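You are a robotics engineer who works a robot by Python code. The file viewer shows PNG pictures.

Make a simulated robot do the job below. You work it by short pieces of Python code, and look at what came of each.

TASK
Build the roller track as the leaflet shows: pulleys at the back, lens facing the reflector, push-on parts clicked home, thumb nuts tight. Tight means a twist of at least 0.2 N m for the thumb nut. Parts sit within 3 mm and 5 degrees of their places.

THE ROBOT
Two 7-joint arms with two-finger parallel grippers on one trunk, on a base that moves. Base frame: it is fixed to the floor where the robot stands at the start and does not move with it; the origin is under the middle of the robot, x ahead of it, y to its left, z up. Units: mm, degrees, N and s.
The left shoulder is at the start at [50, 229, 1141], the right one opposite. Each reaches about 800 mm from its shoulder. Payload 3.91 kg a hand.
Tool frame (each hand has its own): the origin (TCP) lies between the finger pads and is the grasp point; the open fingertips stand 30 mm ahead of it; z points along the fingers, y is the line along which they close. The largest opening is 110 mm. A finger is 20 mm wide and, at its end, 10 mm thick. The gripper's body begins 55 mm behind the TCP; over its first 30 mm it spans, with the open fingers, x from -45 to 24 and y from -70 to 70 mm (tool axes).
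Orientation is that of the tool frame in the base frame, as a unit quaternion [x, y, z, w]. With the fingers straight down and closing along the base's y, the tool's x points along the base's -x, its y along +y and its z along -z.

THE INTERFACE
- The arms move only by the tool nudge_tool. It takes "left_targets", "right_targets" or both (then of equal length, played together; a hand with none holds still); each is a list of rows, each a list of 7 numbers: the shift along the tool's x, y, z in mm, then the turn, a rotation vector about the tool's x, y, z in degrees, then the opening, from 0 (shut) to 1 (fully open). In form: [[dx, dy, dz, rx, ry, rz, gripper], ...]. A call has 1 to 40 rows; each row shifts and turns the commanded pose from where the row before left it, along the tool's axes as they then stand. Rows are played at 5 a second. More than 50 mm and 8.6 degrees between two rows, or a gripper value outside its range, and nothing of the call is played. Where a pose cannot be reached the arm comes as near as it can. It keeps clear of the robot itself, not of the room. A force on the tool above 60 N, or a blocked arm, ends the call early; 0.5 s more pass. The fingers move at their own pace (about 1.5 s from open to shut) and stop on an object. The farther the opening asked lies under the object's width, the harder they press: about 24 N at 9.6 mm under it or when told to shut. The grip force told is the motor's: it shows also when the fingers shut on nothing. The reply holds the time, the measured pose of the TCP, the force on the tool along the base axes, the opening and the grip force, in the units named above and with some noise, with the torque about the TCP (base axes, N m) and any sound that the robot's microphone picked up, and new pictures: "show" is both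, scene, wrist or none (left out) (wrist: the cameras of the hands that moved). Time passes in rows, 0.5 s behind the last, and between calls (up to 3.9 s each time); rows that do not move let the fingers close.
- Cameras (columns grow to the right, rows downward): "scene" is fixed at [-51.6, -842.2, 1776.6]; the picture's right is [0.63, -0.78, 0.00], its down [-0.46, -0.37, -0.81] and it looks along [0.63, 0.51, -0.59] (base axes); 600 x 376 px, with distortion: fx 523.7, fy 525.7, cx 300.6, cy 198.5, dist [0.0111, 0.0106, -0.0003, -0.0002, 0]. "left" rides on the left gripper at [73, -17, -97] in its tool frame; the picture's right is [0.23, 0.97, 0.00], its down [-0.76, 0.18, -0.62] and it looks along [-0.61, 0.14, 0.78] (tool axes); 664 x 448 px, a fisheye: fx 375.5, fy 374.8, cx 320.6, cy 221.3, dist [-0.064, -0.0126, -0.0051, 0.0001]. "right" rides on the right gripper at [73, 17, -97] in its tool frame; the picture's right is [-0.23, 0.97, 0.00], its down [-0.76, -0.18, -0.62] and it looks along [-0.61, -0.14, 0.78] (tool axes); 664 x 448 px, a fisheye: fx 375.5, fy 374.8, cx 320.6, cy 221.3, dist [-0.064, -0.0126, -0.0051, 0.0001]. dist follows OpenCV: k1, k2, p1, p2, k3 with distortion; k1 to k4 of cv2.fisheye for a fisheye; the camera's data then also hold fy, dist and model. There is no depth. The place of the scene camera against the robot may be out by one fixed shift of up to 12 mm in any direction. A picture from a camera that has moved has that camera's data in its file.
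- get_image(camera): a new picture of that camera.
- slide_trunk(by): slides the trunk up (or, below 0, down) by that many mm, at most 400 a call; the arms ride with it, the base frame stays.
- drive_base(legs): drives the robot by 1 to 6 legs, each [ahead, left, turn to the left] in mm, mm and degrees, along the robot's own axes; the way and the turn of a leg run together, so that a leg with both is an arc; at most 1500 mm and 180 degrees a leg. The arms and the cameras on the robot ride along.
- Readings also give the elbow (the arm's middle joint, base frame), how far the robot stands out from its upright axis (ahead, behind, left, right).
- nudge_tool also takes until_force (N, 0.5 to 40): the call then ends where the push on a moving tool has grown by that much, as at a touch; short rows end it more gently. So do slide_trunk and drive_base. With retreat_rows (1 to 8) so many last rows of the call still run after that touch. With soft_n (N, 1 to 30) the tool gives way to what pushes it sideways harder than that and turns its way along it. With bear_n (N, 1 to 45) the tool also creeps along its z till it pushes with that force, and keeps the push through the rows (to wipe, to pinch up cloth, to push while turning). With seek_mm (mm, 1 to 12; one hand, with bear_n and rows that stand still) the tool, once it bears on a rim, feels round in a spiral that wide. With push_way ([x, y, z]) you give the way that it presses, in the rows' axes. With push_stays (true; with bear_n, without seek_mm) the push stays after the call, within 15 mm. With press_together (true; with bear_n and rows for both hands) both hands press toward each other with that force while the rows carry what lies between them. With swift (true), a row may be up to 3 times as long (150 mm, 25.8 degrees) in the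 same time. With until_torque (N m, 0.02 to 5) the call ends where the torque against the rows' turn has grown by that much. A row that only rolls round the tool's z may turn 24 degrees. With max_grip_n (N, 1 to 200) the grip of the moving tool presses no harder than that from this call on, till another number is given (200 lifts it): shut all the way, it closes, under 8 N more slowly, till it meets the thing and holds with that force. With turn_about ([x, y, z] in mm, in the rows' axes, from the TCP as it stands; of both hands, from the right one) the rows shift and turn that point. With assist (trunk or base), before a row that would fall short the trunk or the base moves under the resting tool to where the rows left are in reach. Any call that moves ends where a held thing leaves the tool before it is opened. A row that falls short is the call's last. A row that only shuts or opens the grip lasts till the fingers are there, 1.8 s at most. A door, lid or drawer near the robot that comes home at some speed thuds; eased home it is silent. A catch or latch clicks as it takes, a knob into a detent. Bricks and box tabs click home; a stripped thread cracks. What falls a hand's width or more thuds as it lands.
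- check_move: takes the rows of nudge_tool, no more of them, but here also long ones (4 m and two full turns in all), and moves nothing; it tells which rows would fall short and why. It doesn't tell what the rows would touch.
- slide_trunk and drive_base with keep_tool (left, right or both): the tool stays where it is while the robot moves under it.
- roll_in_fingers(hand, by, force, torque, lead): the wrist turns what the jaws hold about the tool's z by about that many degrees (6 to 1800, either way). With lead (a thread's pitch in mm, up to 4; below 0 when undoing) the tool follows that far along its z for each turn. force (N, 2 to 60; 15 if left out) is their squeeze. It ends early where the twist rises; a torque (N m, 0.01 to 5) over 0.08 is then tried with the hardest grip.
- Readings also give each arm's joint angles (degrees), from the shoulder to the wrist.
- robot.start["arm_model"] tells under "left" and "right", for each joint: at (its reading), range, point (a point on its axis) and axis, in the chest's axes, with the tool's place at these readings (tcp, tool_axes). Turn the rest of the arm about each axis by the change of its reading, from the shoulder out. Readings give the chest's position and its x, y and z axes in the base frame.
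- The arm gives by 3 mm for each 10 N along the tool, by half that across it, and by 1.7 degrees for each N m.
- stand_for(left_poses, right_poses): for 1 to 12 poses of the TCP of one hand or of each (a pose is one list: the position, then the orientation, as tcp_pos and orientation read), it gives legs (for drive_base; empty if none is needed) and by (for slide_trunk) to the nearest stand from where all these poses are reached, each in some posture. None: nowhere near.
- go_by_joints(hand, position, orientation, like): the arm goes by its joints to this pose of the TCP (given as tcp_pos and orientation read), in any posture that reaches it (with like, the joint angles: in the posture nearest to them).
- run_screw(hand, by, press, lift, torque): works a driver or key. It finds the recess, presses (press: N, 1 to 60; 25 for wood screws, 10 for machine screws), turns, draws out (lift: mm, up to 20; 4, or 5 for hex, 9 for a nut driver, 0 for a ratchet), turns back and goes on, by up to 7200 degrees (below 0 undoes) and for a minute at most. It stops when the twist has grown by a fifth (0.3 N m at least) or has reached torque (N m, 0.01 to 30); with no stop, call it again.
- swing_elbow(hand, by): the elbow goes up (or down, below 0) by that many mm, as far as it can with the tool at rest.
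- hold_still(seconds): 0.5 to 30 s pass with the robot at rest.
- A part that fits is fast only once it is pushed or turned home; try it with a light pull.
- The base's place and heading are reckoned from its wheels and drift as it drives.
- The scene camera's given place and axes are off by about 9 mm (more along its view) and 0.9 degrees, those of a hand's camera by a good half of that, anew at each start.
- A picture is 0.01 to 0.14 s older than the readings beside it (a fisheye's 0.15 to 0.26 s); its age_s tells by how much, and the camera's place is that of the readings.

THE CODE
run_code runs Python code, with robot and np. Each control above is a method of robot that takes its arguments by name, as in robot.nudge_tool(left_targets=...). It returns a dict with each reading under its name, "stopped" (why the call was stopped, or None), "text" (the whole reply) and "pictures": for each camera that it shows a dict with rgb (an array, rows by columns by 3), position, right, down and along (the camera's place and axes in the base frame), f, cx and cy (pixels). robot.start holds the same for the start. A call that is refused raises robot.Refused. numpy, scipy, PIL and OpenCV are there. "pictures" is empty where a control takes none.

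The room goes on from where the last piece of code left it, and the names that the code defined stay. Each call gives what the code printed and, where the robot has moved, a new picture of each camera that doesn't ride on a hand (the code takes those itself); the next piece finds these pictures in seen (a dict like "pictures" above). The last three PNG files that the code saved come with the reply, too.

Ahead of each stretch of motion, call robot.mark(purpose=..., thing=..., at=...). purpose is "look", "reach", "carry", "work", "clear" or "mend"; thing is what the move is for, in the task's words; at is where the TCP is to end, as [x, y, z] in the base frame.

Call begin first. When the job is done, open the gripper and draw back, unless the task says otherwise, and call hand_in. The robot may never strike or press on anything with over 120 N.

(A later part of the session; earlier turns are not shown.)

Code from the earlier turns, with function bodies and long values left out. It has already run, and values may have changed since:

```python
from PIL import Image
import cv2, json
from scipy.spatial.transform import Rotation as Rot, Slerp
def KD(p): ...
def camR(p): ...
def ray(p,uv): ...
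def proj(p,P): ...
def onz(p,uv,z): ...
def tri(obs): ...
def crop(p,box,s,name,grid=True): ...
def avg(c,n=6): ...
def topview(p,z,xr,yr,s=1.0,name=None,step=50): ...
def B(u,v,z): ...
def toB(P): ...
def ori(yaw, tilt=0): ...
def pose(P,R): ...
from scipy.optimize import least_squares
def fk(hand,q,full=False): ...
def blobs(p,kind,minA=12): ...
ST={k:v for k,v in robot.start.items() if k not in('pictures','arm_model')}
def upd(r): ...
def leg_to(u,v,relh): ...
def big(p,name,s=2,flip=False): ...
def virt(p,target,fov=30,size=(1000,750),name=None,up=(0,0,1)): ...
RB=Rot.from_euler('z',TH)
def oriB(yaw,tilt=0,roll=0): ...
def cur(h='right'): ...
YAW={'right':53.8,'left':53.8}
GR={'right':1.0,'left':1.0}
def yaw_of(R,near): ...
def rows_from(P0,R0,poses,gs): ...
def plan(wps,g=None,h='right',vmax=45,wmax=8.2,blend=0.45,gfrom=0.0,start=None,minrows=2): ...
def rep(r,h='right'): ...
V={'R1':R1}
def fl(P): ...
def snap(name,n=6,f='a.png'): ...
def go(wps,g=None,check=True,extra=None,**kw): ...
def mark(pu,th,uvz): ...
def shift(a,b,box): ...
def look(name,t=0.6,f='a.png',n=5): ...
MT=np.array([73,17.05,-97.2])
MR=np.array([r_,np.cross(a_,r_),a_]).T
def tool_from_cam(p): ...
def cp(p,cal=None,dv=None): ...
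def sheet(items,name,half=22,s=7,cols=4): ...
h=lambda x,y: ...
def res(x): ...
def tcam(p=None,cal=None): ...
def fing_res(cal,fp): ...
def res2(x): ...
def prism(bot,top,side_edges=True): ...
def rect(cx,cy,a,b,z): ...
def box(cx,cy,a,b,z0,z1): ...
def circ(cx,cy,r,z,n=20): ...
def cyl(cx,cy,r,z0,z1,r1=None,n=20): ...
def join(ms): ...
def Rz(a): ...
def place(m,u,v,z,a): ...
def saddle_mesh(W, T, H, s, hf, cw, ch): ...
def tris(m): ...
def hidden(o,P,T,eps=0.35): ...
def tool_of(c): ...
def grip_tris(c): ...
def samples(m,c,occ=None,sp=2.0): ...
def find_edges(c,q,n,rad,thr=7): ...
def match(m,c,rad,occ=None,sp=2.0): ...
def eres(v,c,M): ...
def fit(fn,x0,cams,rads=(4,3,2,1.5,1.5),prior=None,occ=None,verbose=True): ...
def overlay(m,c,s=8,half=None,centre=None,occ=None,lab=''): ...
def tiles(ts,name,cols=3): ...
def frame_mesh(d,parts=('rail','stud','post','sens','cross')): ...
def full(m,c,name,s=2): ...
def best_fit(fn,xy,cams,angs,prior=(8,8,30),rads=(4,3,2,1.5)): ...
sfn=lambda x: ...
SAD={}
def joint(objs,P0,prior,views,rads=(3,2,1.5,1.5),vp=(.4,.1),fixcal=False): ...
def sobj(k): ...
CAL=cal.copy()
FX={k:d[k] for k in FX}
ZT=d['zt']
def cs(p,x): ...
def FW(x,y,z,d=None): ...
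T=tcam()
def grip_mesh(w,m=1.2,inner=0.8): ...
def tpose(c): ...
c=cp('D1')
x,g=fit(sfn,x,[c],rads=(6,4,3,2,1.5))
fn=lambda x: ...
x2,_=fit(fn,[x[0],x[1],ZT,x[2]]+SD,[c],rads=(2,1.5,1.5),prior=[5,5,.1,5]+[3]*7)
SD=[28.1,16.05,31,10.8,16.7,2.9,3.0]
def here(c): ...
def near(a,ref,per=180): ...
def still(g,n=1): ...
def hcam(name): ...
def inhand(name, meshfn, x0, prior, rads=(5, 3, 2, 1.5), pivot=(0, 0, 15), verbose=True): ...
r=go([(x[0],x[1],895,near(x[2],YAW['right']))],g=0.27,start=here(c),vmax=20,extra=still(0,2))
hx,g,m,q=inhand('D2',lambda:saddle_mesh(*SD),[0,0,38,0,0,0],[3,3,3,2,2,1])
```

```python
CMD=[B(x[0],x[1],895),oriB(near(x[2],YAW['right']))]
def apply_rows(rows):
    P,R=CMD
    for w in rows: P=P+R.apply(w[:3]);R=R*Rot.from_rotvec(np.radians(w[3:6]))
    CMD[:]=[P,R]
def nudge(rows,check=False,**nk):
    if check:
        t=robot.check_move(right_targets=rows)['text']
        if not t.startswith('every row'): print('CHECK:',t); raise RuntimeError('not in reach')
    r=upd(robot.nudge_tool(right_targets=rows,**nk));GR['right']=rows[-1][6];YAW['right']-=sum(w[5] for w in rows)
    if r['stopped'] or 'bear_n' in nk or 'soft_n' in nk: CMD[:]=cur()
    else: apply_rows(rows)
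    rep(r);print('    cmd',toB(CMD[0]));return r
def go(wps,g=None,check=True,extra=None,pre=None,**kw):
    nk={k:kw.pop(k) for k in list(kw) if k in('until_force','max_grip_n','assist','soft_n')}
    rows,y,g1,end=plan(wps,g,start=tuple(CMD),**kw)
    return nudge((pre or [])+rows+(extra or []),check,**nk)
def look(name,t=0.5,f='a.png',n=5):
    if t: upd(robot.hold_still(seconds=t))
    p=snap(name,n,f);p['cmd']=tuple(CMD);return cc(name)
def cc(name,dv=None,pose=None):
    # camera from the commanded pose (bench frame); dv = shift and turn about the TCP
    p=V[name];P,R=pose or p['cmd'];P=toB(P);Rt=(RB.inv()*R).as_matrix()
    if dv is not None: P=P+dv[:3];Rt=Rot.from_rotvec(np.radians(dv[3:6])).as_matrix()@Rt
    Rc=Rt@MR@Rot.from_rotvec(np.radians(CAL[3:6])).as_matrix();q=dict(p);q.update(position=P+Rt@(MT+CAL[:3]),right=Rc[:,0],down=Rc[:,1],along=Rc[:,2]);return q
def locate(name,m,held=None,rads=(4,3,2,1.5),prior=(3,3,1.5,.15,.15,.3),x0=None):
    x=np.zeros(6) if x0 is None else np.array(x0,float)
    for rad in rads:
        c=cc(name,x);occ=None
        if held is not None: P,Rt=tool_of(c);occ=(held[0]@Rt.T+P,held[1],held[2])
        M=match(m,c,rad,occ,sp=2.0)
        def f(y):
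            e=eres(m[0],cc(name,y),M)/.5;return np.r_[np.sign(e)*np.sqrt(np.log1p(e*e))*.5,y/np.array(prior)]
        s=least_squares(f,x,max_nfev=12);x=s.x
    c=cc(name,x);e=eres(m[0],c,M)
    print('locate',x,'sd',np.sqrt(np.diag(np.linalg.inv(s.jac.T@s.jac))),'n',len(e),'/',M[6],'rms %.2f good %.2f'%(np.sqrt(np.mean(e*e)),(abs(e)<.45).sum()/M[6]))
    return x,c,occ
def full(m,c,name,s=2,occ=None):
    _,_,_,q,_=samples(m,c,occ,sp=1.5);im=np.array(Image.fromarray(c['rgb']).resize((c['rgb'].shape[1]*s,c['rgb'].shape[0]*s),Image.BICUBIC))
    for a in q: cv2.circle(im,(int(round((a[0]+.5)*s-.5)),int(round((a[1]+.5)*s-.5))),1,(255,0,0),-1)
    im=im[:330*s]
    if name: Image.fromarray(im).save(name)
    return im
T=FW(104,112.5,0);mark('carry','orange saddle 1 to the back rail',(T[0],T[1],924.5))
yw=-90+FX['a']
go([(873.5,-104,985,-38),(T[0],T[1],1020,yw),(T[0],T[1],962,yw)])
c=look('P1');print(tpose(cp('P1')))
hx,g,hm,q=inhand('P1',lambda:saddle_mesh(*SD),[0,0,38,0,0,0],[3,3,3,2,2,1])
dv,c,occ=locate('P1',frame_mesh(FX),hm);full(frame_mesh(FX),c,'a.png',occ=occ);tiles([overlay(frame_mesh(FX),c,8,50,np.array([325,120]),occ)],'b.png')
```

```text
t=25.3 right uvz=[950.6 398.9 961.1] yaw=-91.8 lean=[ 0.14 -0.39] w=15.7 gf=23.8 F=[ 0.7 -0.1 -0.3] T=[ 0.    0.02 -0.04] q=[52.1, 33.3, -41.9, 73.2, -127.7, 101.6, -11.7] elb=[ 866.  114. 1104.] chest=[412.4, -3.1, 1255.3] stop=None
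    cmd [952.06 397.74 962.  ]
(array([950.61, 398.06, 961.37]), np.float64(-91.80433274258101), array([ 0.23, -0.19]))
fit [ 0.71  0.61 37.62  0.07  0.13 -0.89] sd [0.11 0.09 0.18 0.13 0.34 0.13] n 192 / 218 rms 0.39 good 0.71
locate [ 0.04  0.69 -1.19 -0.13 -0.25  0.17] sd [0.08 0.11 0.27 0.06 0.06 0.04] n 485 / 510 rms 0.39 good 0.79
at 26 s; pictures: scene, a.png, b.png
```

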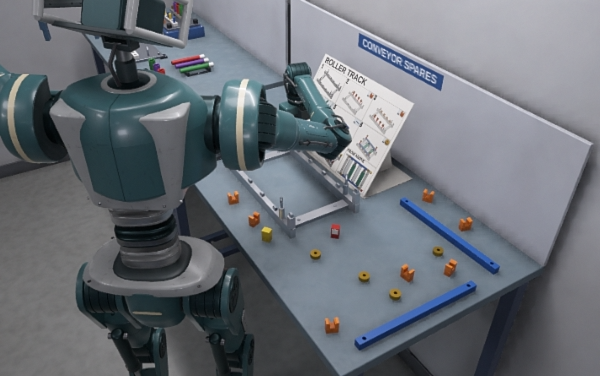

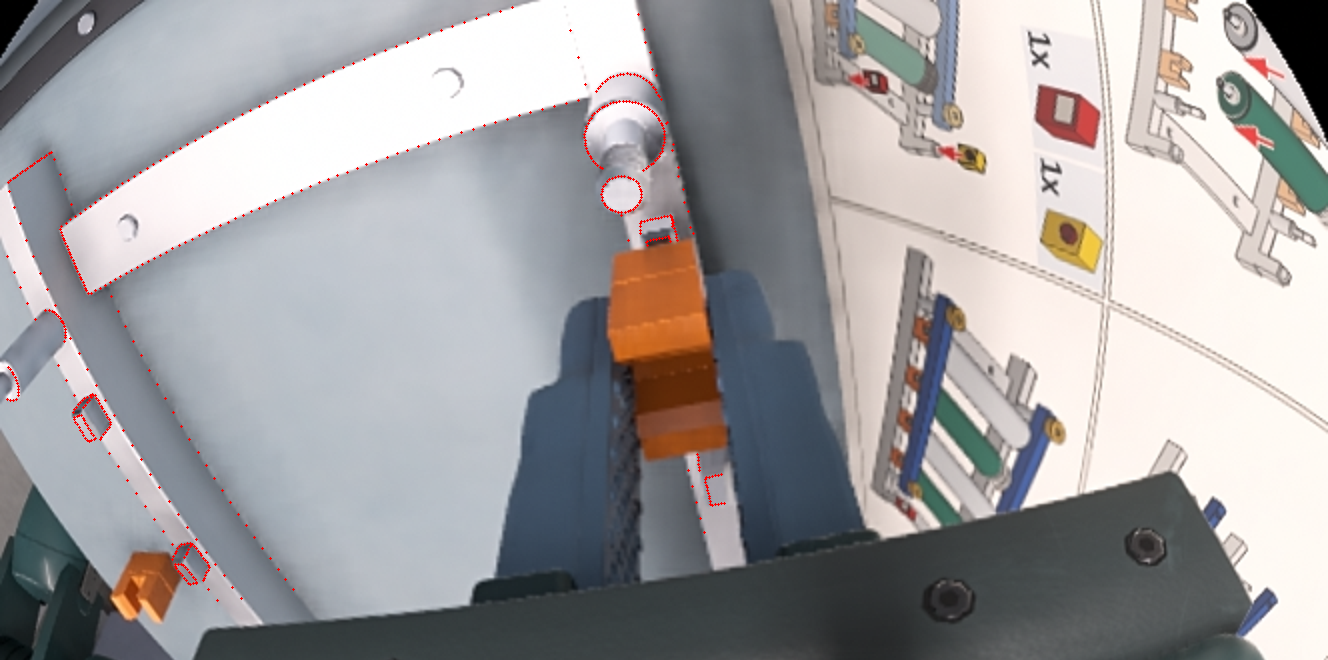

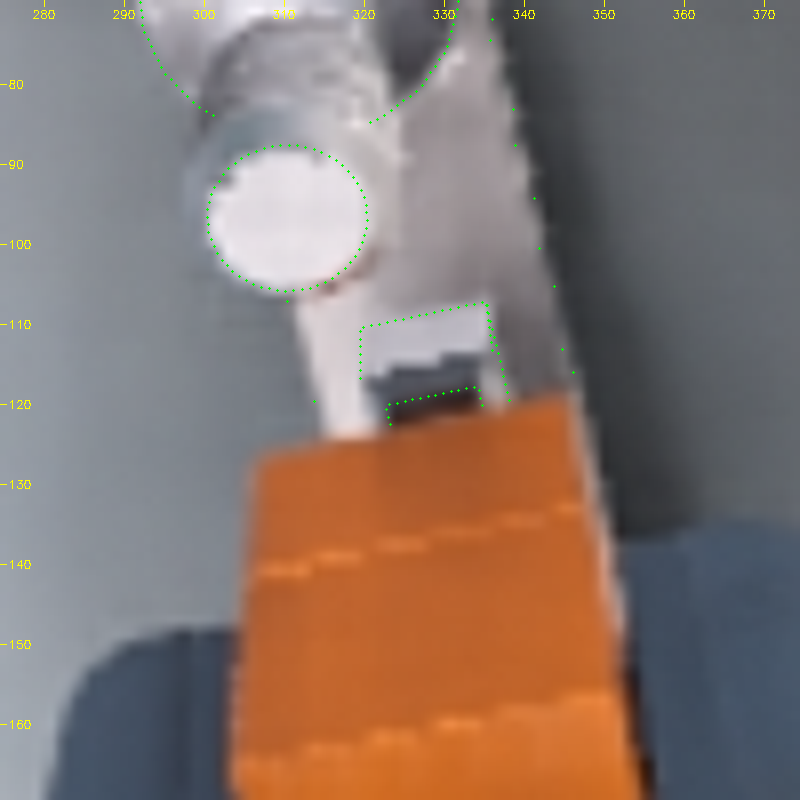

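```python
def line_rows(pts,g=None,yaws=None):
    # pts: bench positions; orientation kept, or turned about the vertical by yaws (deg, cumulative)
    g=GR['right'] if g is None else g
    poses=[(B(*p),Rot.from_euler('z',0 if yaws is None else yaws[i],degrees=True)*CMD[1]) for i,p in enumerate(pts)]
    return rows_from(CMD[0],CMD[1],poses,[g]*len(pts))
def descend_rows(u,v,z1,z2,step=2.0,dyaw=0,big=5.0):
    P=toB(CMD[0]);n=max(2,int(np.ceil((P[2]-z1)/big)));pts=[];ys=[]
    for i in range(1,n+1):
        k=min(1,i/max(1,n//2));pts.append([P[0]+(u-P[0])*k,P[1]+(v-P[1])*k,P[2]+(z1-P[2])*i/n]);ys.append(dyaw*k)
    m=int(np.ceil((z1-z2)/step))
    for i in range(1,m+1): pts.append([u,v,z1+(z2-z1)*i/m]);ys.append(dyaw)
    return line_rows(pts,yaws=ys)
zs=FX['rh']+38+1.2
mark('work','press orange saddle 1 onto its stud',(T[0],T[1],zs))
r=nudge(descend_rows(T[0]-.3,T[1]-.85,zs+12,zs-6,dyaw=-.17),until_force=25)
print(zs)
c=look('P1b');tiles([overlay(frame_mesh(FX),c,5,80,np.array([325,150]),occ)],'b.png');rep(ST)
hx2,g,hm,q=inhand('P1b',lambda:saddle_mesh(*SD),[0,0,38,0,0,0],[3,.3,3,2,.1,.1])
```

```text
t=28.9 right uvz=[950.3 397.3 925.1] yaw=-91.8 lean=[ 0.18 -0.14] w=15.7 gf=24.3 F=[ 3.2  0.3 13.1] T=[-0.16  0.09 -0.01] q=[49.7, 32.6, -43.2, 70.3, -128.8, 96.7, -12.9] elb=[ 862.  114. 1092.] chest=[411.6, -5.0, 1254.9] stop=None
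   >> heard: snap
    cmd [951.76 396.89 919.64]
925.635875317884
t=29.4 right uvz=[950.3 397.3 925.1] yaw=-91.8 lean=[ 0.18 -0.14] w=15.7 gf=23.5 F=[ 3.3 -1.6 13. ] T=[-0.09  0.07  0.02] q=[49.7, 32.6, -43.2, 70.3, -128.8, 96.7, -12.9] elb=[ 862.  114. 1092.] chest=[411.6, -5.0, 1254.8] stop=None
   >> left_mean force: [-0.06, 0.17, -0.13] | right_mean force: [2.39, -1.82, 12.75]
fit [ 0.72  0.38 37.74  0.26  0.1  -0.25] sd [0.17 0.07 0.22 0.15 0.15 0.15] n 168 / 219 rms 0.38 good 0.58
at 29 s; pictures: scene, a.png, b.png
```

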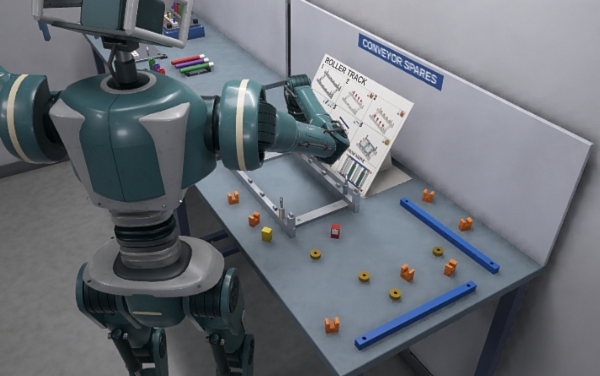

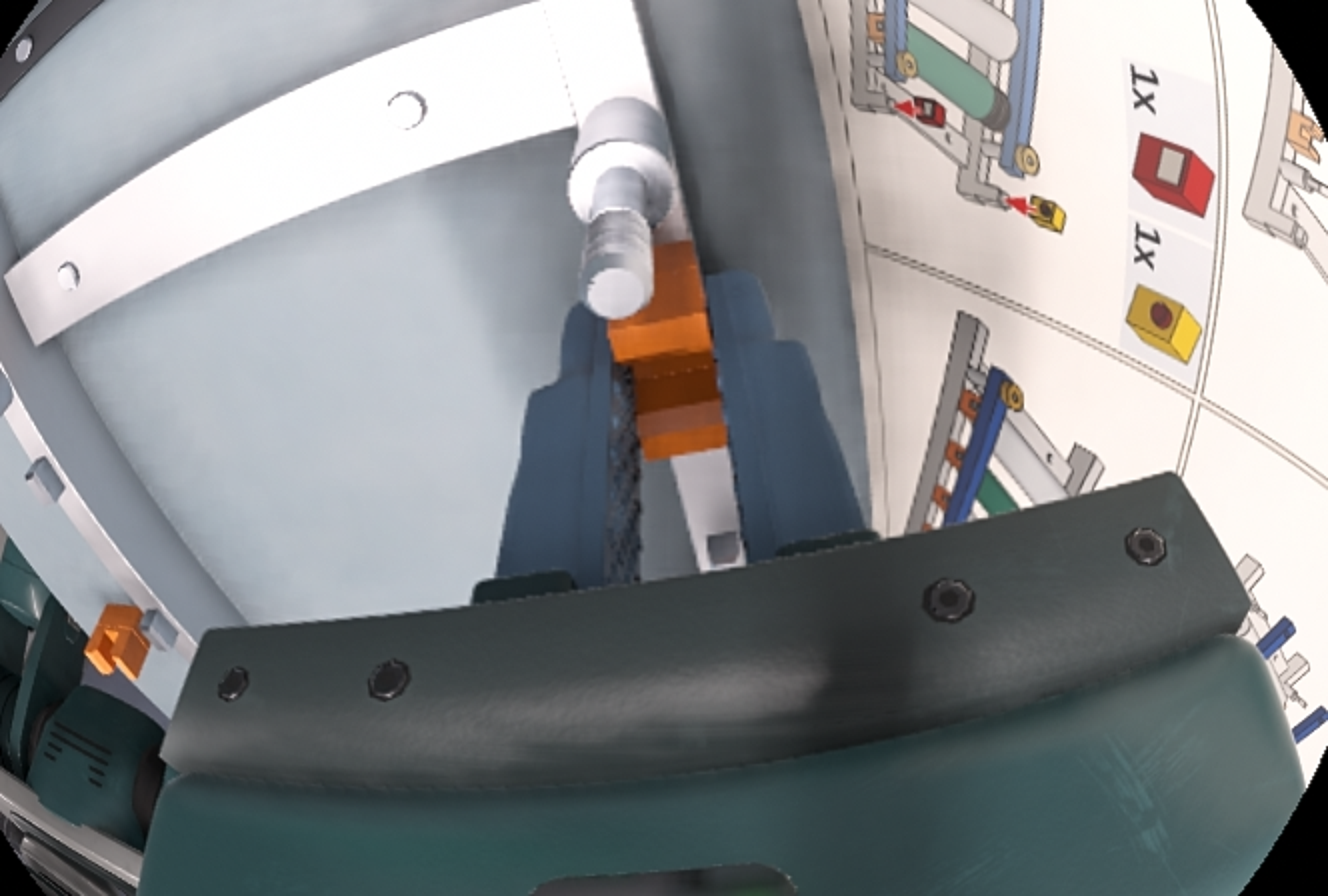

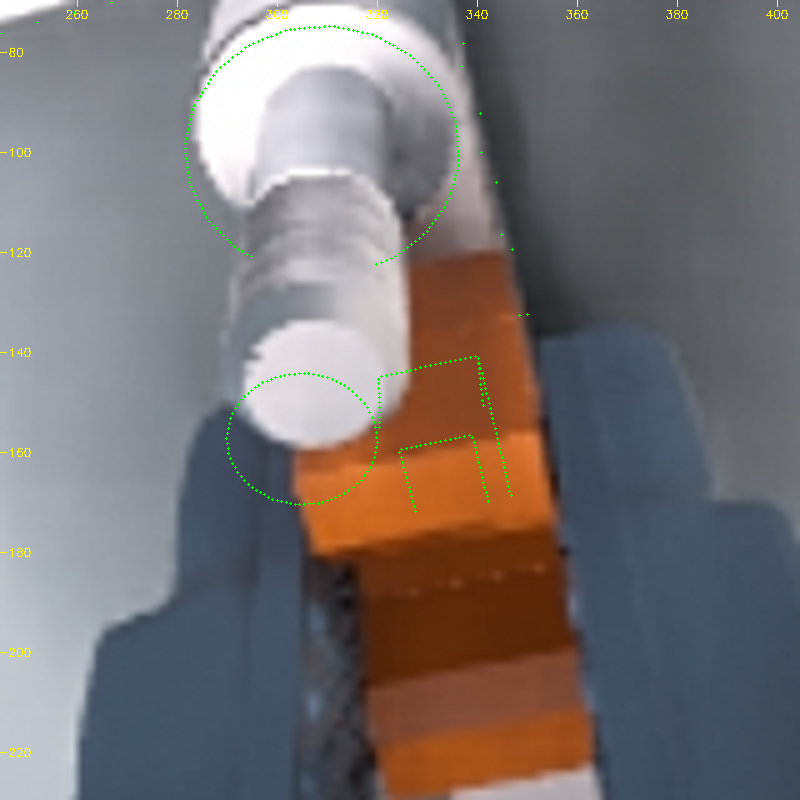

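```python
def pull(zs,d=2.0):
    P=toB(CMD[0]);rows=line_rows([[P[0],P[1],(P[2]+zs)/2],[P[0],P[1],zs],[P[0],P[1],zs+d]])+still(GR['right'],3)
    r=nudge(rows);return r['right_mean force'][2] if 'right_mean force' in r else r['right_wrist_force'][2]
mark('work','check orange saddle 1 with a light pull',(T[0],T[1],zs))
print(pull(zs))
```

```text
t=30.7 right uvz=[950.3 397.3 925. ] yaw=-91.8 lean=[ 0.18 -0.14] w=15.7 gf=24.0 F=[ 4.4  1.5 -1.2] T=[ 0.05 -0.03 -0.02] q=[49.6, 32.9, -43.3, 70.9, -128.7, 96.8, -12.5] elb=[ 859.  111. 1090.] chest=[413.1, -4.7, 1255.3] stop=None
   >> left_mean force: [0.06, -0.24, 0.08] | right_mean force: [4.1, -0.17, -1.12]
    cmd [951.76 396.89 927.64]
-1.12
at 31 s; pictures: scene
```

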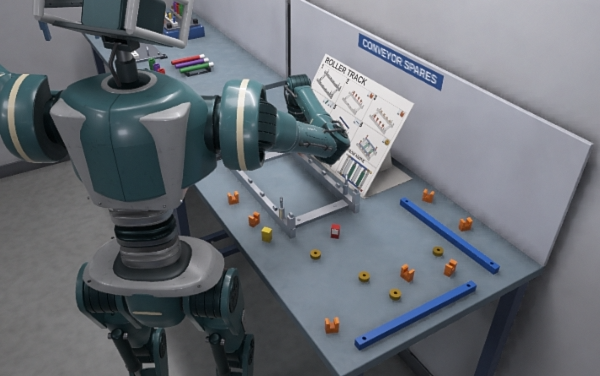

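```python
P=toB(CMD[0]);r=nudge(line_rows([[P[0],P[1],zs+4.5]])+still(0,2))
fz=r['right_wrist_force'][2]
assert fz<-2
def release_to(wps,thing,nxt,g=0.33,g2=None,**kw):
    P=toB(CMD[0]);mark('clear',thing,(P[0],P[1],wps[0][2]))
    nudge([[0,0,1.5,0,0,0,g],[0,0,0,0,0,0,g]])
    mark('reach',nxt,wps[-1]);return go(wps,g=g2,**kw)
x=SAD['E'];ya=near(x[2],-90)
release_to([(P[0],P[1],1020,yw),(x[0],x[1],1000,ya),(x[0],x[1],945,ya)],'orange saddle 1','orange saddle 2')
c=look('E1');x,g=fit(sfn,x,[c],rads=(7,5,3,2,1.5));tiles([overlay(sfn(x),c,6)],'b.png');SAD['E']=x
```

```text
t=31.4 right uvz=[950.3 397.4 925.1] yaw=-92.0 lean=[ 0.11 -0.23] w=15.7 gf=24.2 F=[ 2.1 -0.5 -6.1] T=[ 0.03 -0.04 -0.03] q=[49.7, 32.8, -43.4, 70.8, -128.7, 96.9, -12.5] elb=[ 859.  111. 1090.] chest=[413.3, -4.7, 1255.3] stop=None
   >> left_mean force: [0.13, 0.2, -0.21] | right_mean force: [2.22, -0.83, -5.85]
    cmd [951.76 396.89 930.14]
t=32.2 right uvz=[950.1 399.5 928. ] yaw=-92.0 lean=[ 0.11 -0.23] w=37.0 gf=0.0 F=[-0.2  0.2 -0.1] T=[0.03 0.01 0.  ] q=[49.9, 32.7, -43.4, 70.8, -128.6, 97.1, -12.5] elb=[ 859.  113. 1096.] chest=[412.7, -4.8, 1255.4] stop=None
    cmd [951.76 396.89 928.64]
t=36.1 right uvz=[ 887.4 -189.8  945.9] yaw=-82.5 lean=[ 0.11 -0.47] w=37.0 gf=0.1 F=[-0.3 -0.1  0.2] T=[0.02 0.01 0.01] q=[46.0, 131.4, -108.1, 111.8, -73.7, 33.1, -76.9] elb=[ 722. -225. 1384.] chest=[413.5, -4.7, 1256.0] stop=None
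    cmd [ 888.07 -188.93  945.  ]
fit [ 887.39 -188.48   95.81] sd [0.02 0.03 0.13] n 236 / 260 rms 0.31 good 0.76
at 37 s; pictures: scene, a.png, b.png
```

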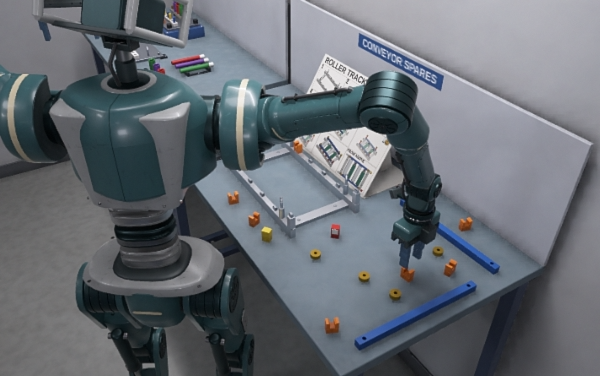

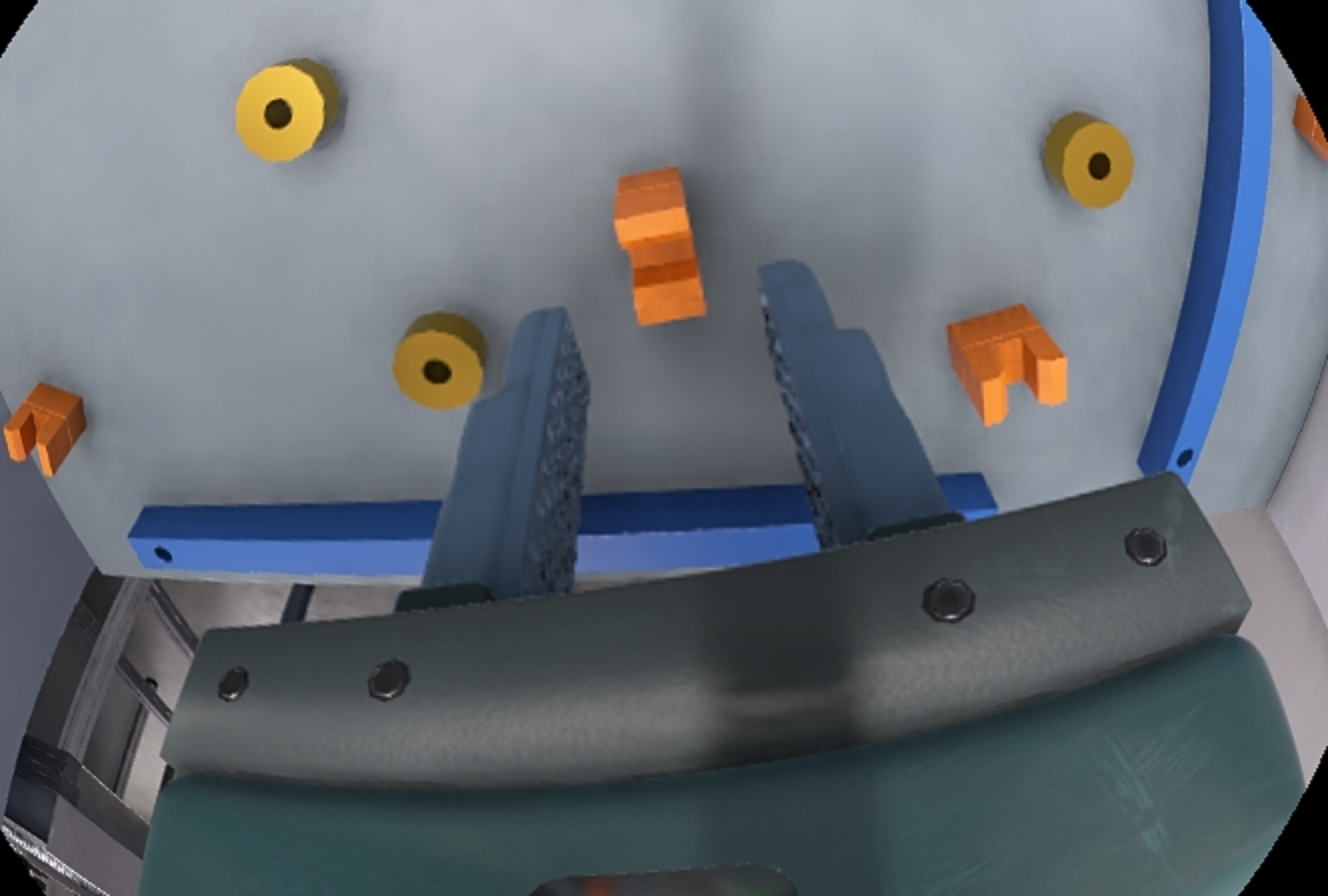

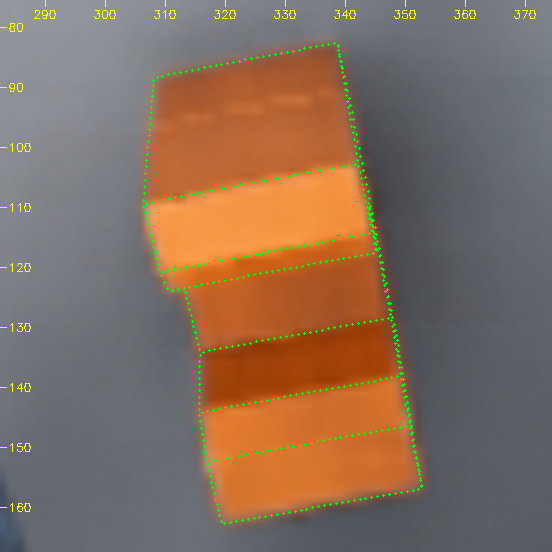

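```python
def fix_cmd(w=(0,0,0),d=(0,0,0)):
    CMD[:]=[CMD[0]+B(*d),Rot.from_rotvec(np.radians(B(*w)))*CMD[1]]
fix_cmd((-.2,-.12,.08))
PLACED=[(104,112.5)]
def world():
    return join([frame_mesh(FX)]+[place(saddle_mesh(*SD),*FW(a,b,FX['rh']),90+FX['a']) for a,b in PLACED]+EXTRA)
EXTRA=[]
def grasp(x,z,gpre=0.26,yaw=None,wexp=16):
    r=go([(x[0],x[1],z,near(x[2],YAW['right']) if yaw is None else yaw)],g=gpre,vmax=22,extra=still(0,2))
    assert abs(r['right_grip_width']-wexp)<2.5,r['right_grip_width']
def to_stud(n,st,via=(),zc=1015):
    T=FW(st[0],st[1],0);P=toB(CMD[0]);yw=near(-90+FX['a'],YAW['right']) if len(st)<3 else st[2]+FX['a']
    mark('carry',f'orange saddle {n} to the '+('back' if st[0]>0 else 'front')+' rail',(T[0],T[1],924.5))
    go([(P[0],P[1],985,YAW['right'])]+list(via)+[(T[0],T[1],zc,yw),(T[0],T[1],962,yw)])
    return aim_stud(f'P{n}',st)
def aim_stud(name,st,meshfn=None,hz=38,zseat=None):
    global hm,occ
    c=look(name);zseat=zseat or FX['rh'];meshfn=meshfn or (lambda:saddle_mesh(*SD))
    hx,g,hm,q=inhand(name,meshfn,[0,0,hz,0,0,0],[3,.05,3,2,.05,.02])
    W=world();dv,c,occ=locate(name,W,hm);full(join([W,occ]),c,'a.png');tiles([overlay(join([W,occ]),c,6,60,np.array([325,120]))],'b.png')
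    P,Rt=tool_of(c);foot=P+Rt@hx[:3];dn=Rot.from_rotvec(np.radians(dv[3:])).apply([0,0,-1]);land=foot+dn*(foot[2]-zseat-8)
    T=FW(st[0],st[1],zseat);Pc=toB(CMD[0]);a=np.degrees(np.arctan2(Rt[1,1],Rt[0,1]))
    aim=np.r_[Pc[:2]+T[:2]-land[:2],Pc[2]+zseat-foot[2],near(FX['a']-a,0)];print('aim',aim,'shift',aim[:2]-Pc[:2]);return aim
def press(thing,aim,over=7):
    mark('work','press '+thing+' home',aim[:3]);zs=aim[2]
    r=nudge(descend_rows(aim[0],aim[1],zs+12,zs-over,step=2.5,dyaw=aim[3]),until_force=28)
    ok='snap' in r['text'] or 'click' in r['text']
    if not ok or r['stopped']: return False
    mark('work','check '+thing+' with a light pull',aim[:3]);f=pull(zs,4.5);print('pull',f)
    return f<-2
grasp(SAD['E'],895)
aim=to_stud(2,(104,37.5))
```

```text
t=38.8 right uvz=[ 887.4 -187.4  896.8] yaw=-83.9 lean=[ 0.03 -0.16] w=15.8 gf=23.8 F=[-0.2 -0.2  0.4] T=[0.01 0.   0.  ] q=[46.2, 122.9, -114.9, 107.6, -76.0, 25.1, -72.2] elb=[ 759. -220. 1357.] chest=[413.5, -4.5, 1255.9] stop=None
   >> left_mean force: [0.56, 0.1, 0.2] | right_mean force: [-0.09, -0.16, 0.14]
    cmd [ 887.39 -188.48  895.  ]
t=43.1 right uvz=[947.5 322.8 964.5] yaw=-91.7 lean=[ 0.25 -0.04] w=15.8 gf=24.2 F=[-0.6 -0.3 -0.1] T=[ 0.02 -0.    0.01] q=[48.4, 50.5, -48.0, 90.2, -115.5, 96.9, -5.7] elb=[ 893.   33. 1127.] chest=[413.2, -4.8, 1256.2] stop=None
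    cmd [949.5  322.78 962.  ]
fit [-0.7   0.22 38.73  0.3   0.02 -0.01] sd [0.11 0.04 0.2  0.14 0.05 0.03] n 177 / 212 rms 0.45 good 0.64
locate [-0.14 -0.07  1.98 -0.04 -0.25  0.09] sd [0.12 0.13 0.34 0.07 0.09 0.04] n 354 / 365 rms 0.32 good 0.84
aim [949.13 323.61 923.18  -0.09] shift [-0.36  0.83]
at 44 s; pictures: scene, a.png, b.png
```

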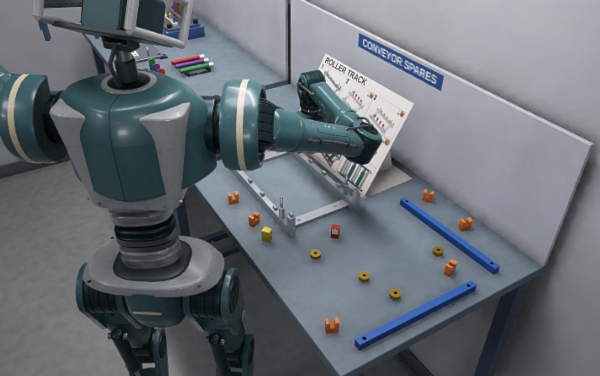

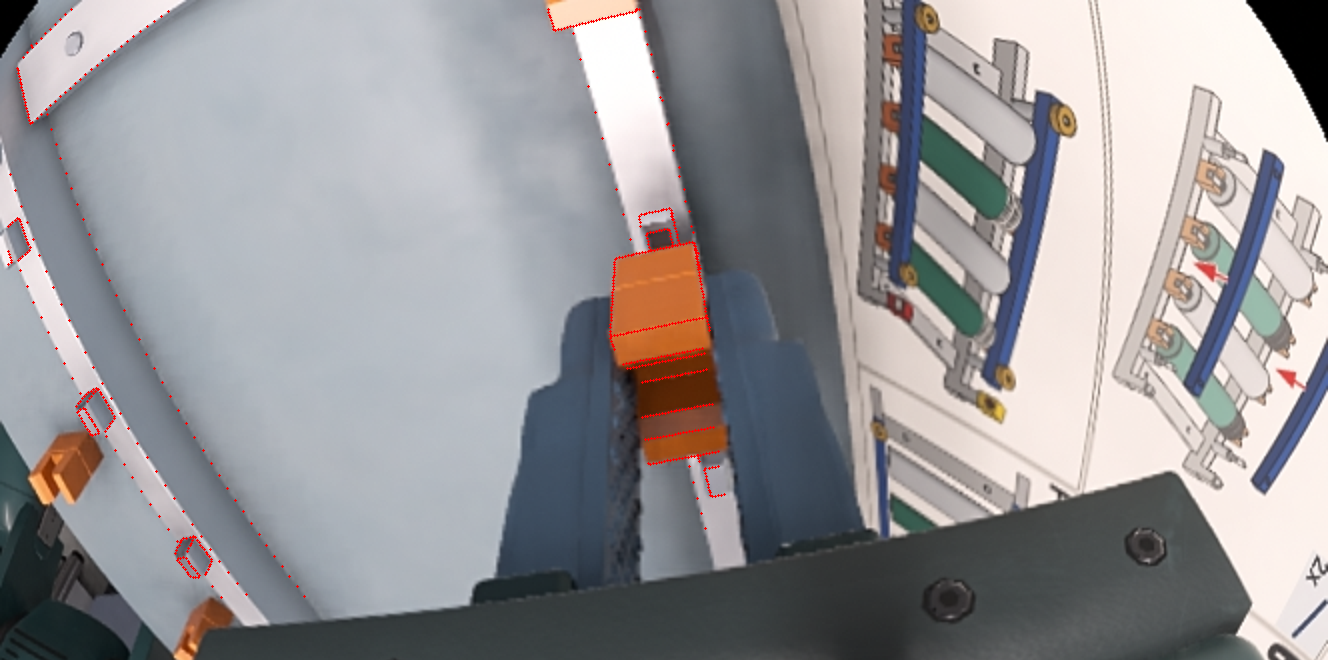

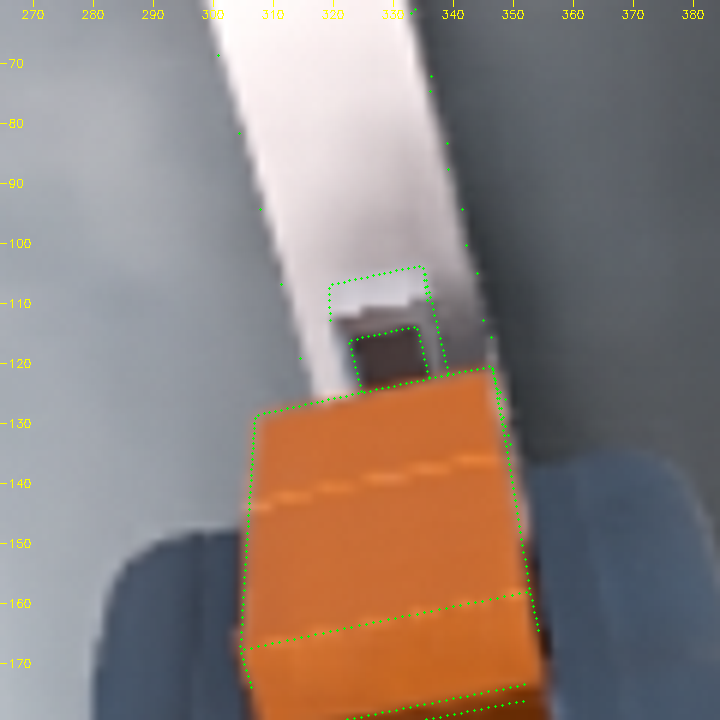

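```python
def next_saddle(k,n,ya,via=(),hover=945):
    global x,c
    x=SAD[k];P=toB(CMD[0])
    release_to([(P[0],P[1],1020,YAW['right'])]+list(via)+[(x[0],x[1],1000,ya),(x[0],x[1],hover,ya)],f'orange saddle {n-1}',f'orange saddle {n}')
    c=look(k+'1');x,g=fit(sfn,x,[c],rads=(8,5,3,2,1.5));tiles([overlay(sfn(x),c,6)],'b.png');SAD[k]=x
ok=press('orange saddle 2',aim)
if ok:
    PLACED.append((104,37.5));next_saddle('F',3,near(SAD['F'][2],-160))
```

```text
t=46.7 right uvz=[948.4 323.7 926. ] yaw=-92.0 lean=[ 0.09 -0.07] w=15.9 gf=24.0 F=[-0.7 -2.1 18.7] T=[-0.19  0.16  0.02] q=[45.7, 48.9, -49.7, 86.3, -117.6, 92.1, -7.3] elb=[ 883.   32. 1115.] chest=[410.7, -5.0, 1255.3] stop=None
   >> heard: snap
    cmd [949.13 323.61 916.18]
t=47.9 right uvz=[948.4 323.7 926. ] yaw=-92.0 lean=[ 0.02 -0.16] w=15.9 gf=24.2 F=[ 0.3  0.6 -4.8] T=[-0.01 -0.03  0.  ] q=[45.7, 49.2, -49.7, 87.0, -117.4, 92.2, -6.9] elb=[ 885.   30. 1115.] chest=[413.8, -4.6, 1255.1] stop=None
   >> left_mean force: [-0.04, 0.07, -0.23] | right_mean force: [0.79, 0.58, -4.0]
    cmd [949.13 323.61 927.68]
pull -4.0
t=48.6 right uvz=[948.  323.1 927.7] yaw=-92.0 lean=[ 0.09 -0.07] w=36.6 gf=0.1 F=[-0.6  0.8  0. ] T=[ 0.01  0.03 -0.01] q=[45.8, 49.2, -49.7, 87.0, -117.4, 92.3, -6.9] elb=[ 888.   30. 1116.] chest=[413.4, -4.7, 1255.2] stop=None
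    cmd [949.13 323.61 926.18]
t=52.5 right uvz=[ 989.4 -230.4  946.5] yaw=-165.3 lean=[0.01 0.36] w=36.6 gf=0.0 F=[-0.2 -0.6  0.1] T=[-0.02  0.03  0.  ] q=[44.9, 119.3, -104.0, 84.5, -51.6, 42.7, -16.0] elb=[ 775. -213. 1349.] chest=[412.0, -4.4, 1255.9] stop=None
    cmd [ 988.14 -232.34  945.  ]
fit [ 985.7  -231.42   13.05] sd [0.03 0.03 0.17] n 239 / 259 rms 0.38 good 0.72
at 53 s; pictures: scene, a.png, b.png
```

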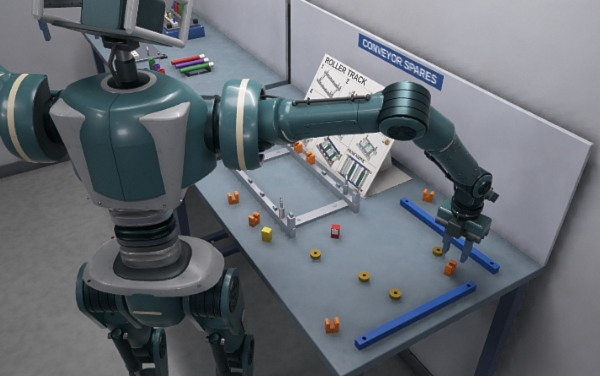

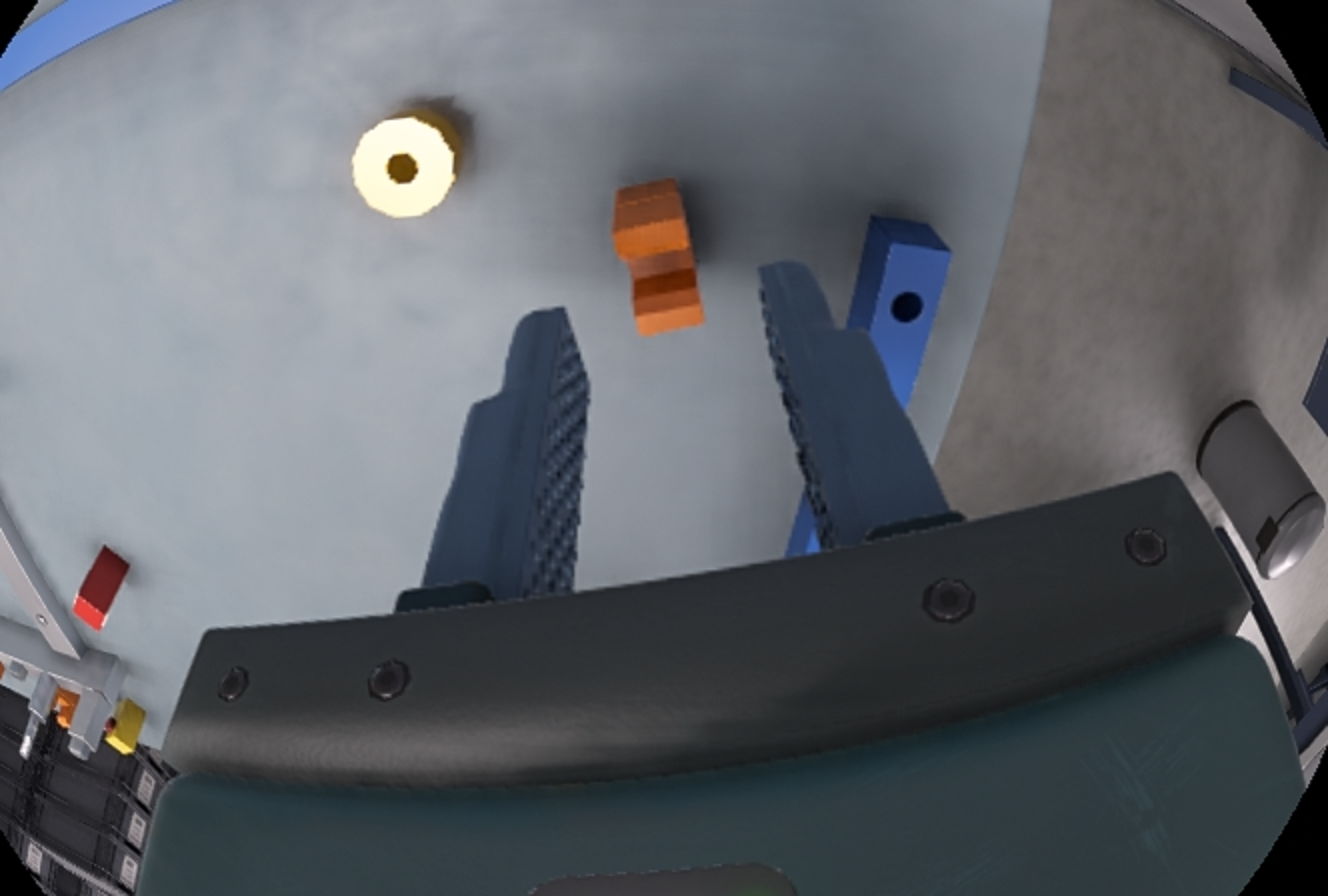

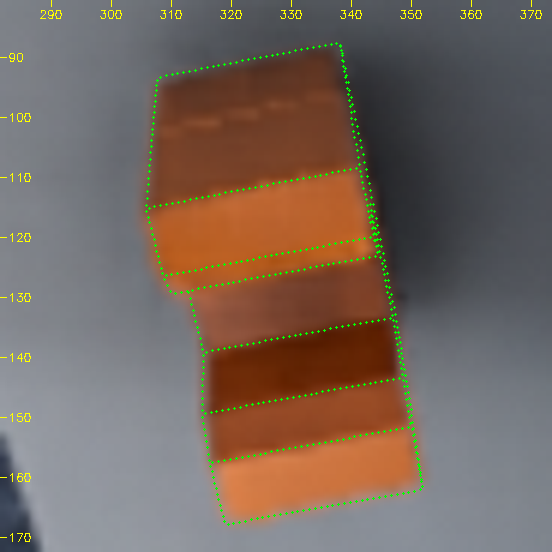

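```python
fix_cmd(d=(0,0,1.5));V['F1']['cmd']=tuple(CMD);x,g=fit(sfn,SAD['F'],[cc('F1')]);SAD['F']=x
grasp(SAD['F'],895)
aim=to_stud(3,(104,-37.5))
```

```text
fit [ 985.01 -231.51   13.24] sd [0.03 0.03 0.18] n 240 / 259 rms 0.36 good 0.73
t=55.1 right uvz=[ 985.5 -231.8  894.4] yaw=-166.4 lean=[ 0.03 -0.11] w=15.9 gf=24.4 F=[0.1 0.3 0.3] T=[ 0.01  0.03 -0.01] q=[47.2, 112.2, -112.3, 80.6, -48.1, 36.3, -16.9] elb=[ 797. -203. 1320.] chest=[412.0, -4.3, 1255.9] stop=None
   >> left_mean force: [-0.02, -0.07, -0.05] | right_mean force: [-0.05, 0.17, -0.29]
    cmd [ 985.01 -231.51  895.  ]
t=58.8 right uvz=[947.4 247.5 961.4] yaw=-91.8 lean=[ 0.02 -0.16] w=15.9 gf=24.0 F=[ 0.5 -0.2  0.2] T=[ 0.   -0.01  0.04] q=[37.6, 63.9, -42.8, 101.7, -110.4, 92.1, -5.9] elb=[ 889.  -47. 1149.] chest=[412.0, -4.3, 1255.7] stop=None
    cmd [946.94 247.83 962.  ]
fit [ 0.49  0.05 37.53  0.12  0.01  0.01] sd [0.11 0.03 0.17 0.13 0.05 0.02] n 180 / 218 rms 0.38 good 0.65
locate [ 0.66  0.14 -1.16 -0.01 -0.1   0.12] sd [0.12 0.12 0.29 0.07 0.07 0.04] n 330 / 364 rms 0.35 good 0.77
aim [946.1  247.21 925.12  -0.12] shift [-0.84 -0.61]
at 59 s; pictures: scene, a.png, b.png
```

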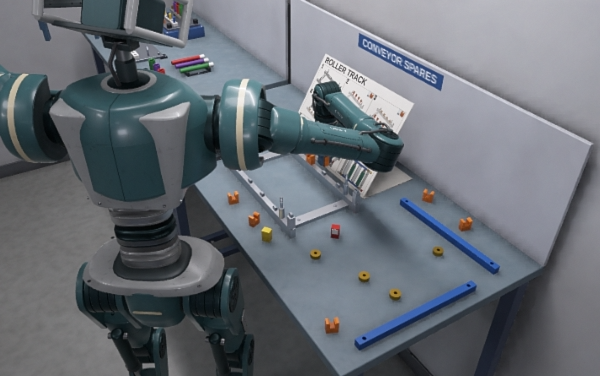

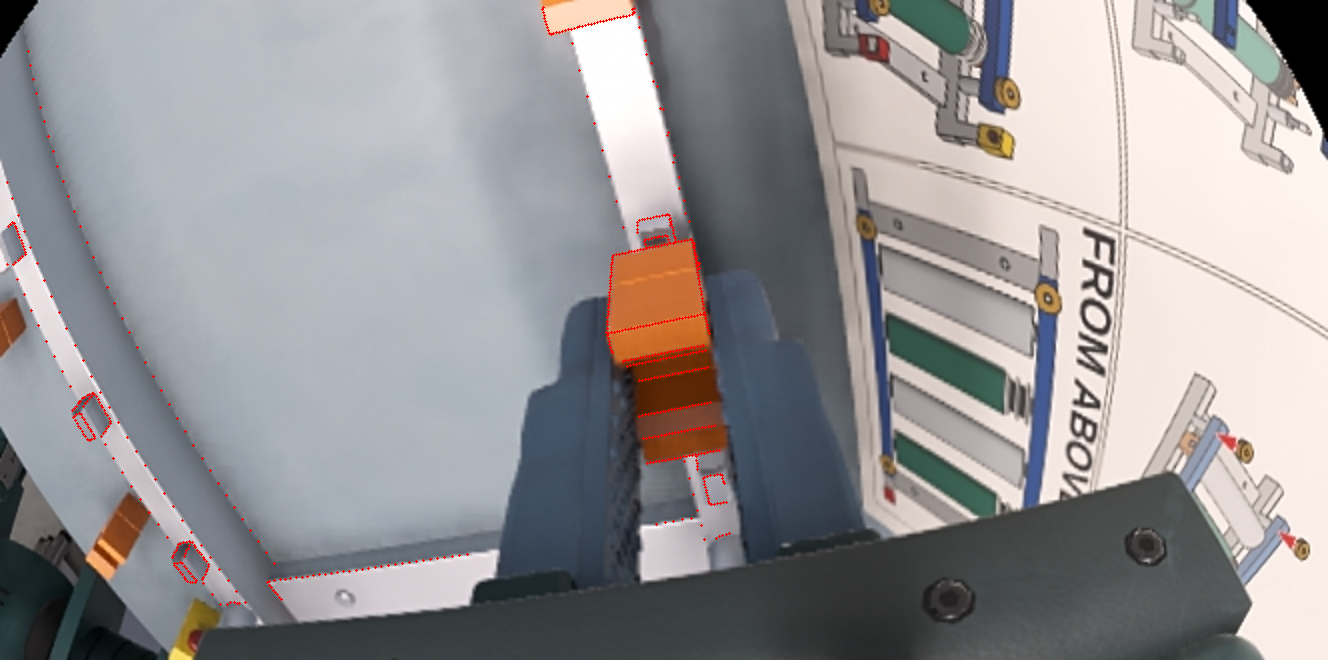

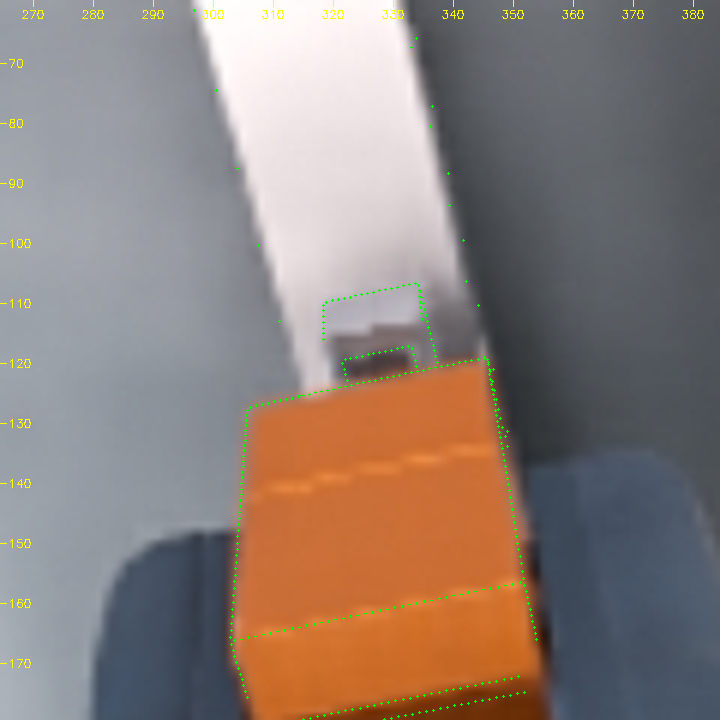

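```python
ok=press('orange saddle 3',aim)
if ok:
    PLACED.append((104,-37.5));x=SAD['H'];P=toB(CMD[0])
    release_to([(P[0],P[1],1020,YAW['right']),(975,70,1015,-62),(1100,-125,1000,-19),(1122,-131,947,-19)],'orange saddle 3','orange saddle 4')
    c=look('H1');x,g=fit(sfn,x,[c],rads=(8,5,3,2,1.5));tiles([overlay(sfn(x),c,6)],'b.png');SAD['H']=x
```

```text
t=62.2 right uvz=[945.6 246.9 924.6] yaw=-91.9 lean=[0.14 0.18] w=15.9 gf=24.4 F=[ 0.2 -5.  17.2] T=[-0.06  0.09  0.06] q=[34.6, 62.3, -44.6, 98.9, -113.3, 87.3, -6.8] elb=[ 882.  -42. 1137.] chest=[411.1, -4.6, 1256.5] stop=None
   >> heard: snap
    cmd [946.1  247.21 918.12]
t=63.4 right uvz=[945.7 247.  924.6] yaw=-91.8 lean=[-0.07 -0.09] w=15.9 gf=24.0 F=[ 2.5 -1.2 -6.2] T=[ 0.08 -0.03  0.  ] q=[34.7, 62.6, -44.6, 99.4, -113.1, 87.5, -6.5] elb=[ 885.  -46. 1135.] chest=[413.0, -3.9, 1255.6] stop=None
   >> left_mean force: [0.23, 0.37, 0.14] | right_mean force: [1.97, -1.4, -6.49]
    cmd [946.1  247.21 929.62]
pull -6.49
t=64.1 right uvz=[945.5 249.5 927.6] yaw=-91.7 lean=[-0.07 -0.09] w=36.6 gf=0.1 F=[-0.4  0.2  0.5] T=[-0.01 -0.01 -0.03] q=[34.9, 62.5, -44.6, 99.5, -113.0, 87.7, -6.4] elb=[ 885.  -46. 1135.] chest=[413.0, -4.0, 1256.1] stop=None
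    cmd [946.1  247.21 928.12]
t=67.3 right uvz=[1123.  -130.4  946.6] yaw=-18.7 lean=[ 0.11 -0.  ] w=36.6 gf=0.1 F=[-0.3 -0.1 -0.6] T=[-0.    0.01 -0.02] q=[32.8, 96.6, -72.4, 58.0, -61.5, 60.9, -152.4] elb=[ 855. -155. 1275.] chest=[412.8, -4.0, 1256.0] stop=None
    cmd [1122. -131.  947.]
fit [1144.49 -134.99  -18.56] sd [0.04 0.03 0.16] n 228 / 251 rms 0.27 good 0.81
at 68 s; pictures: scene, a.png, b.png
```

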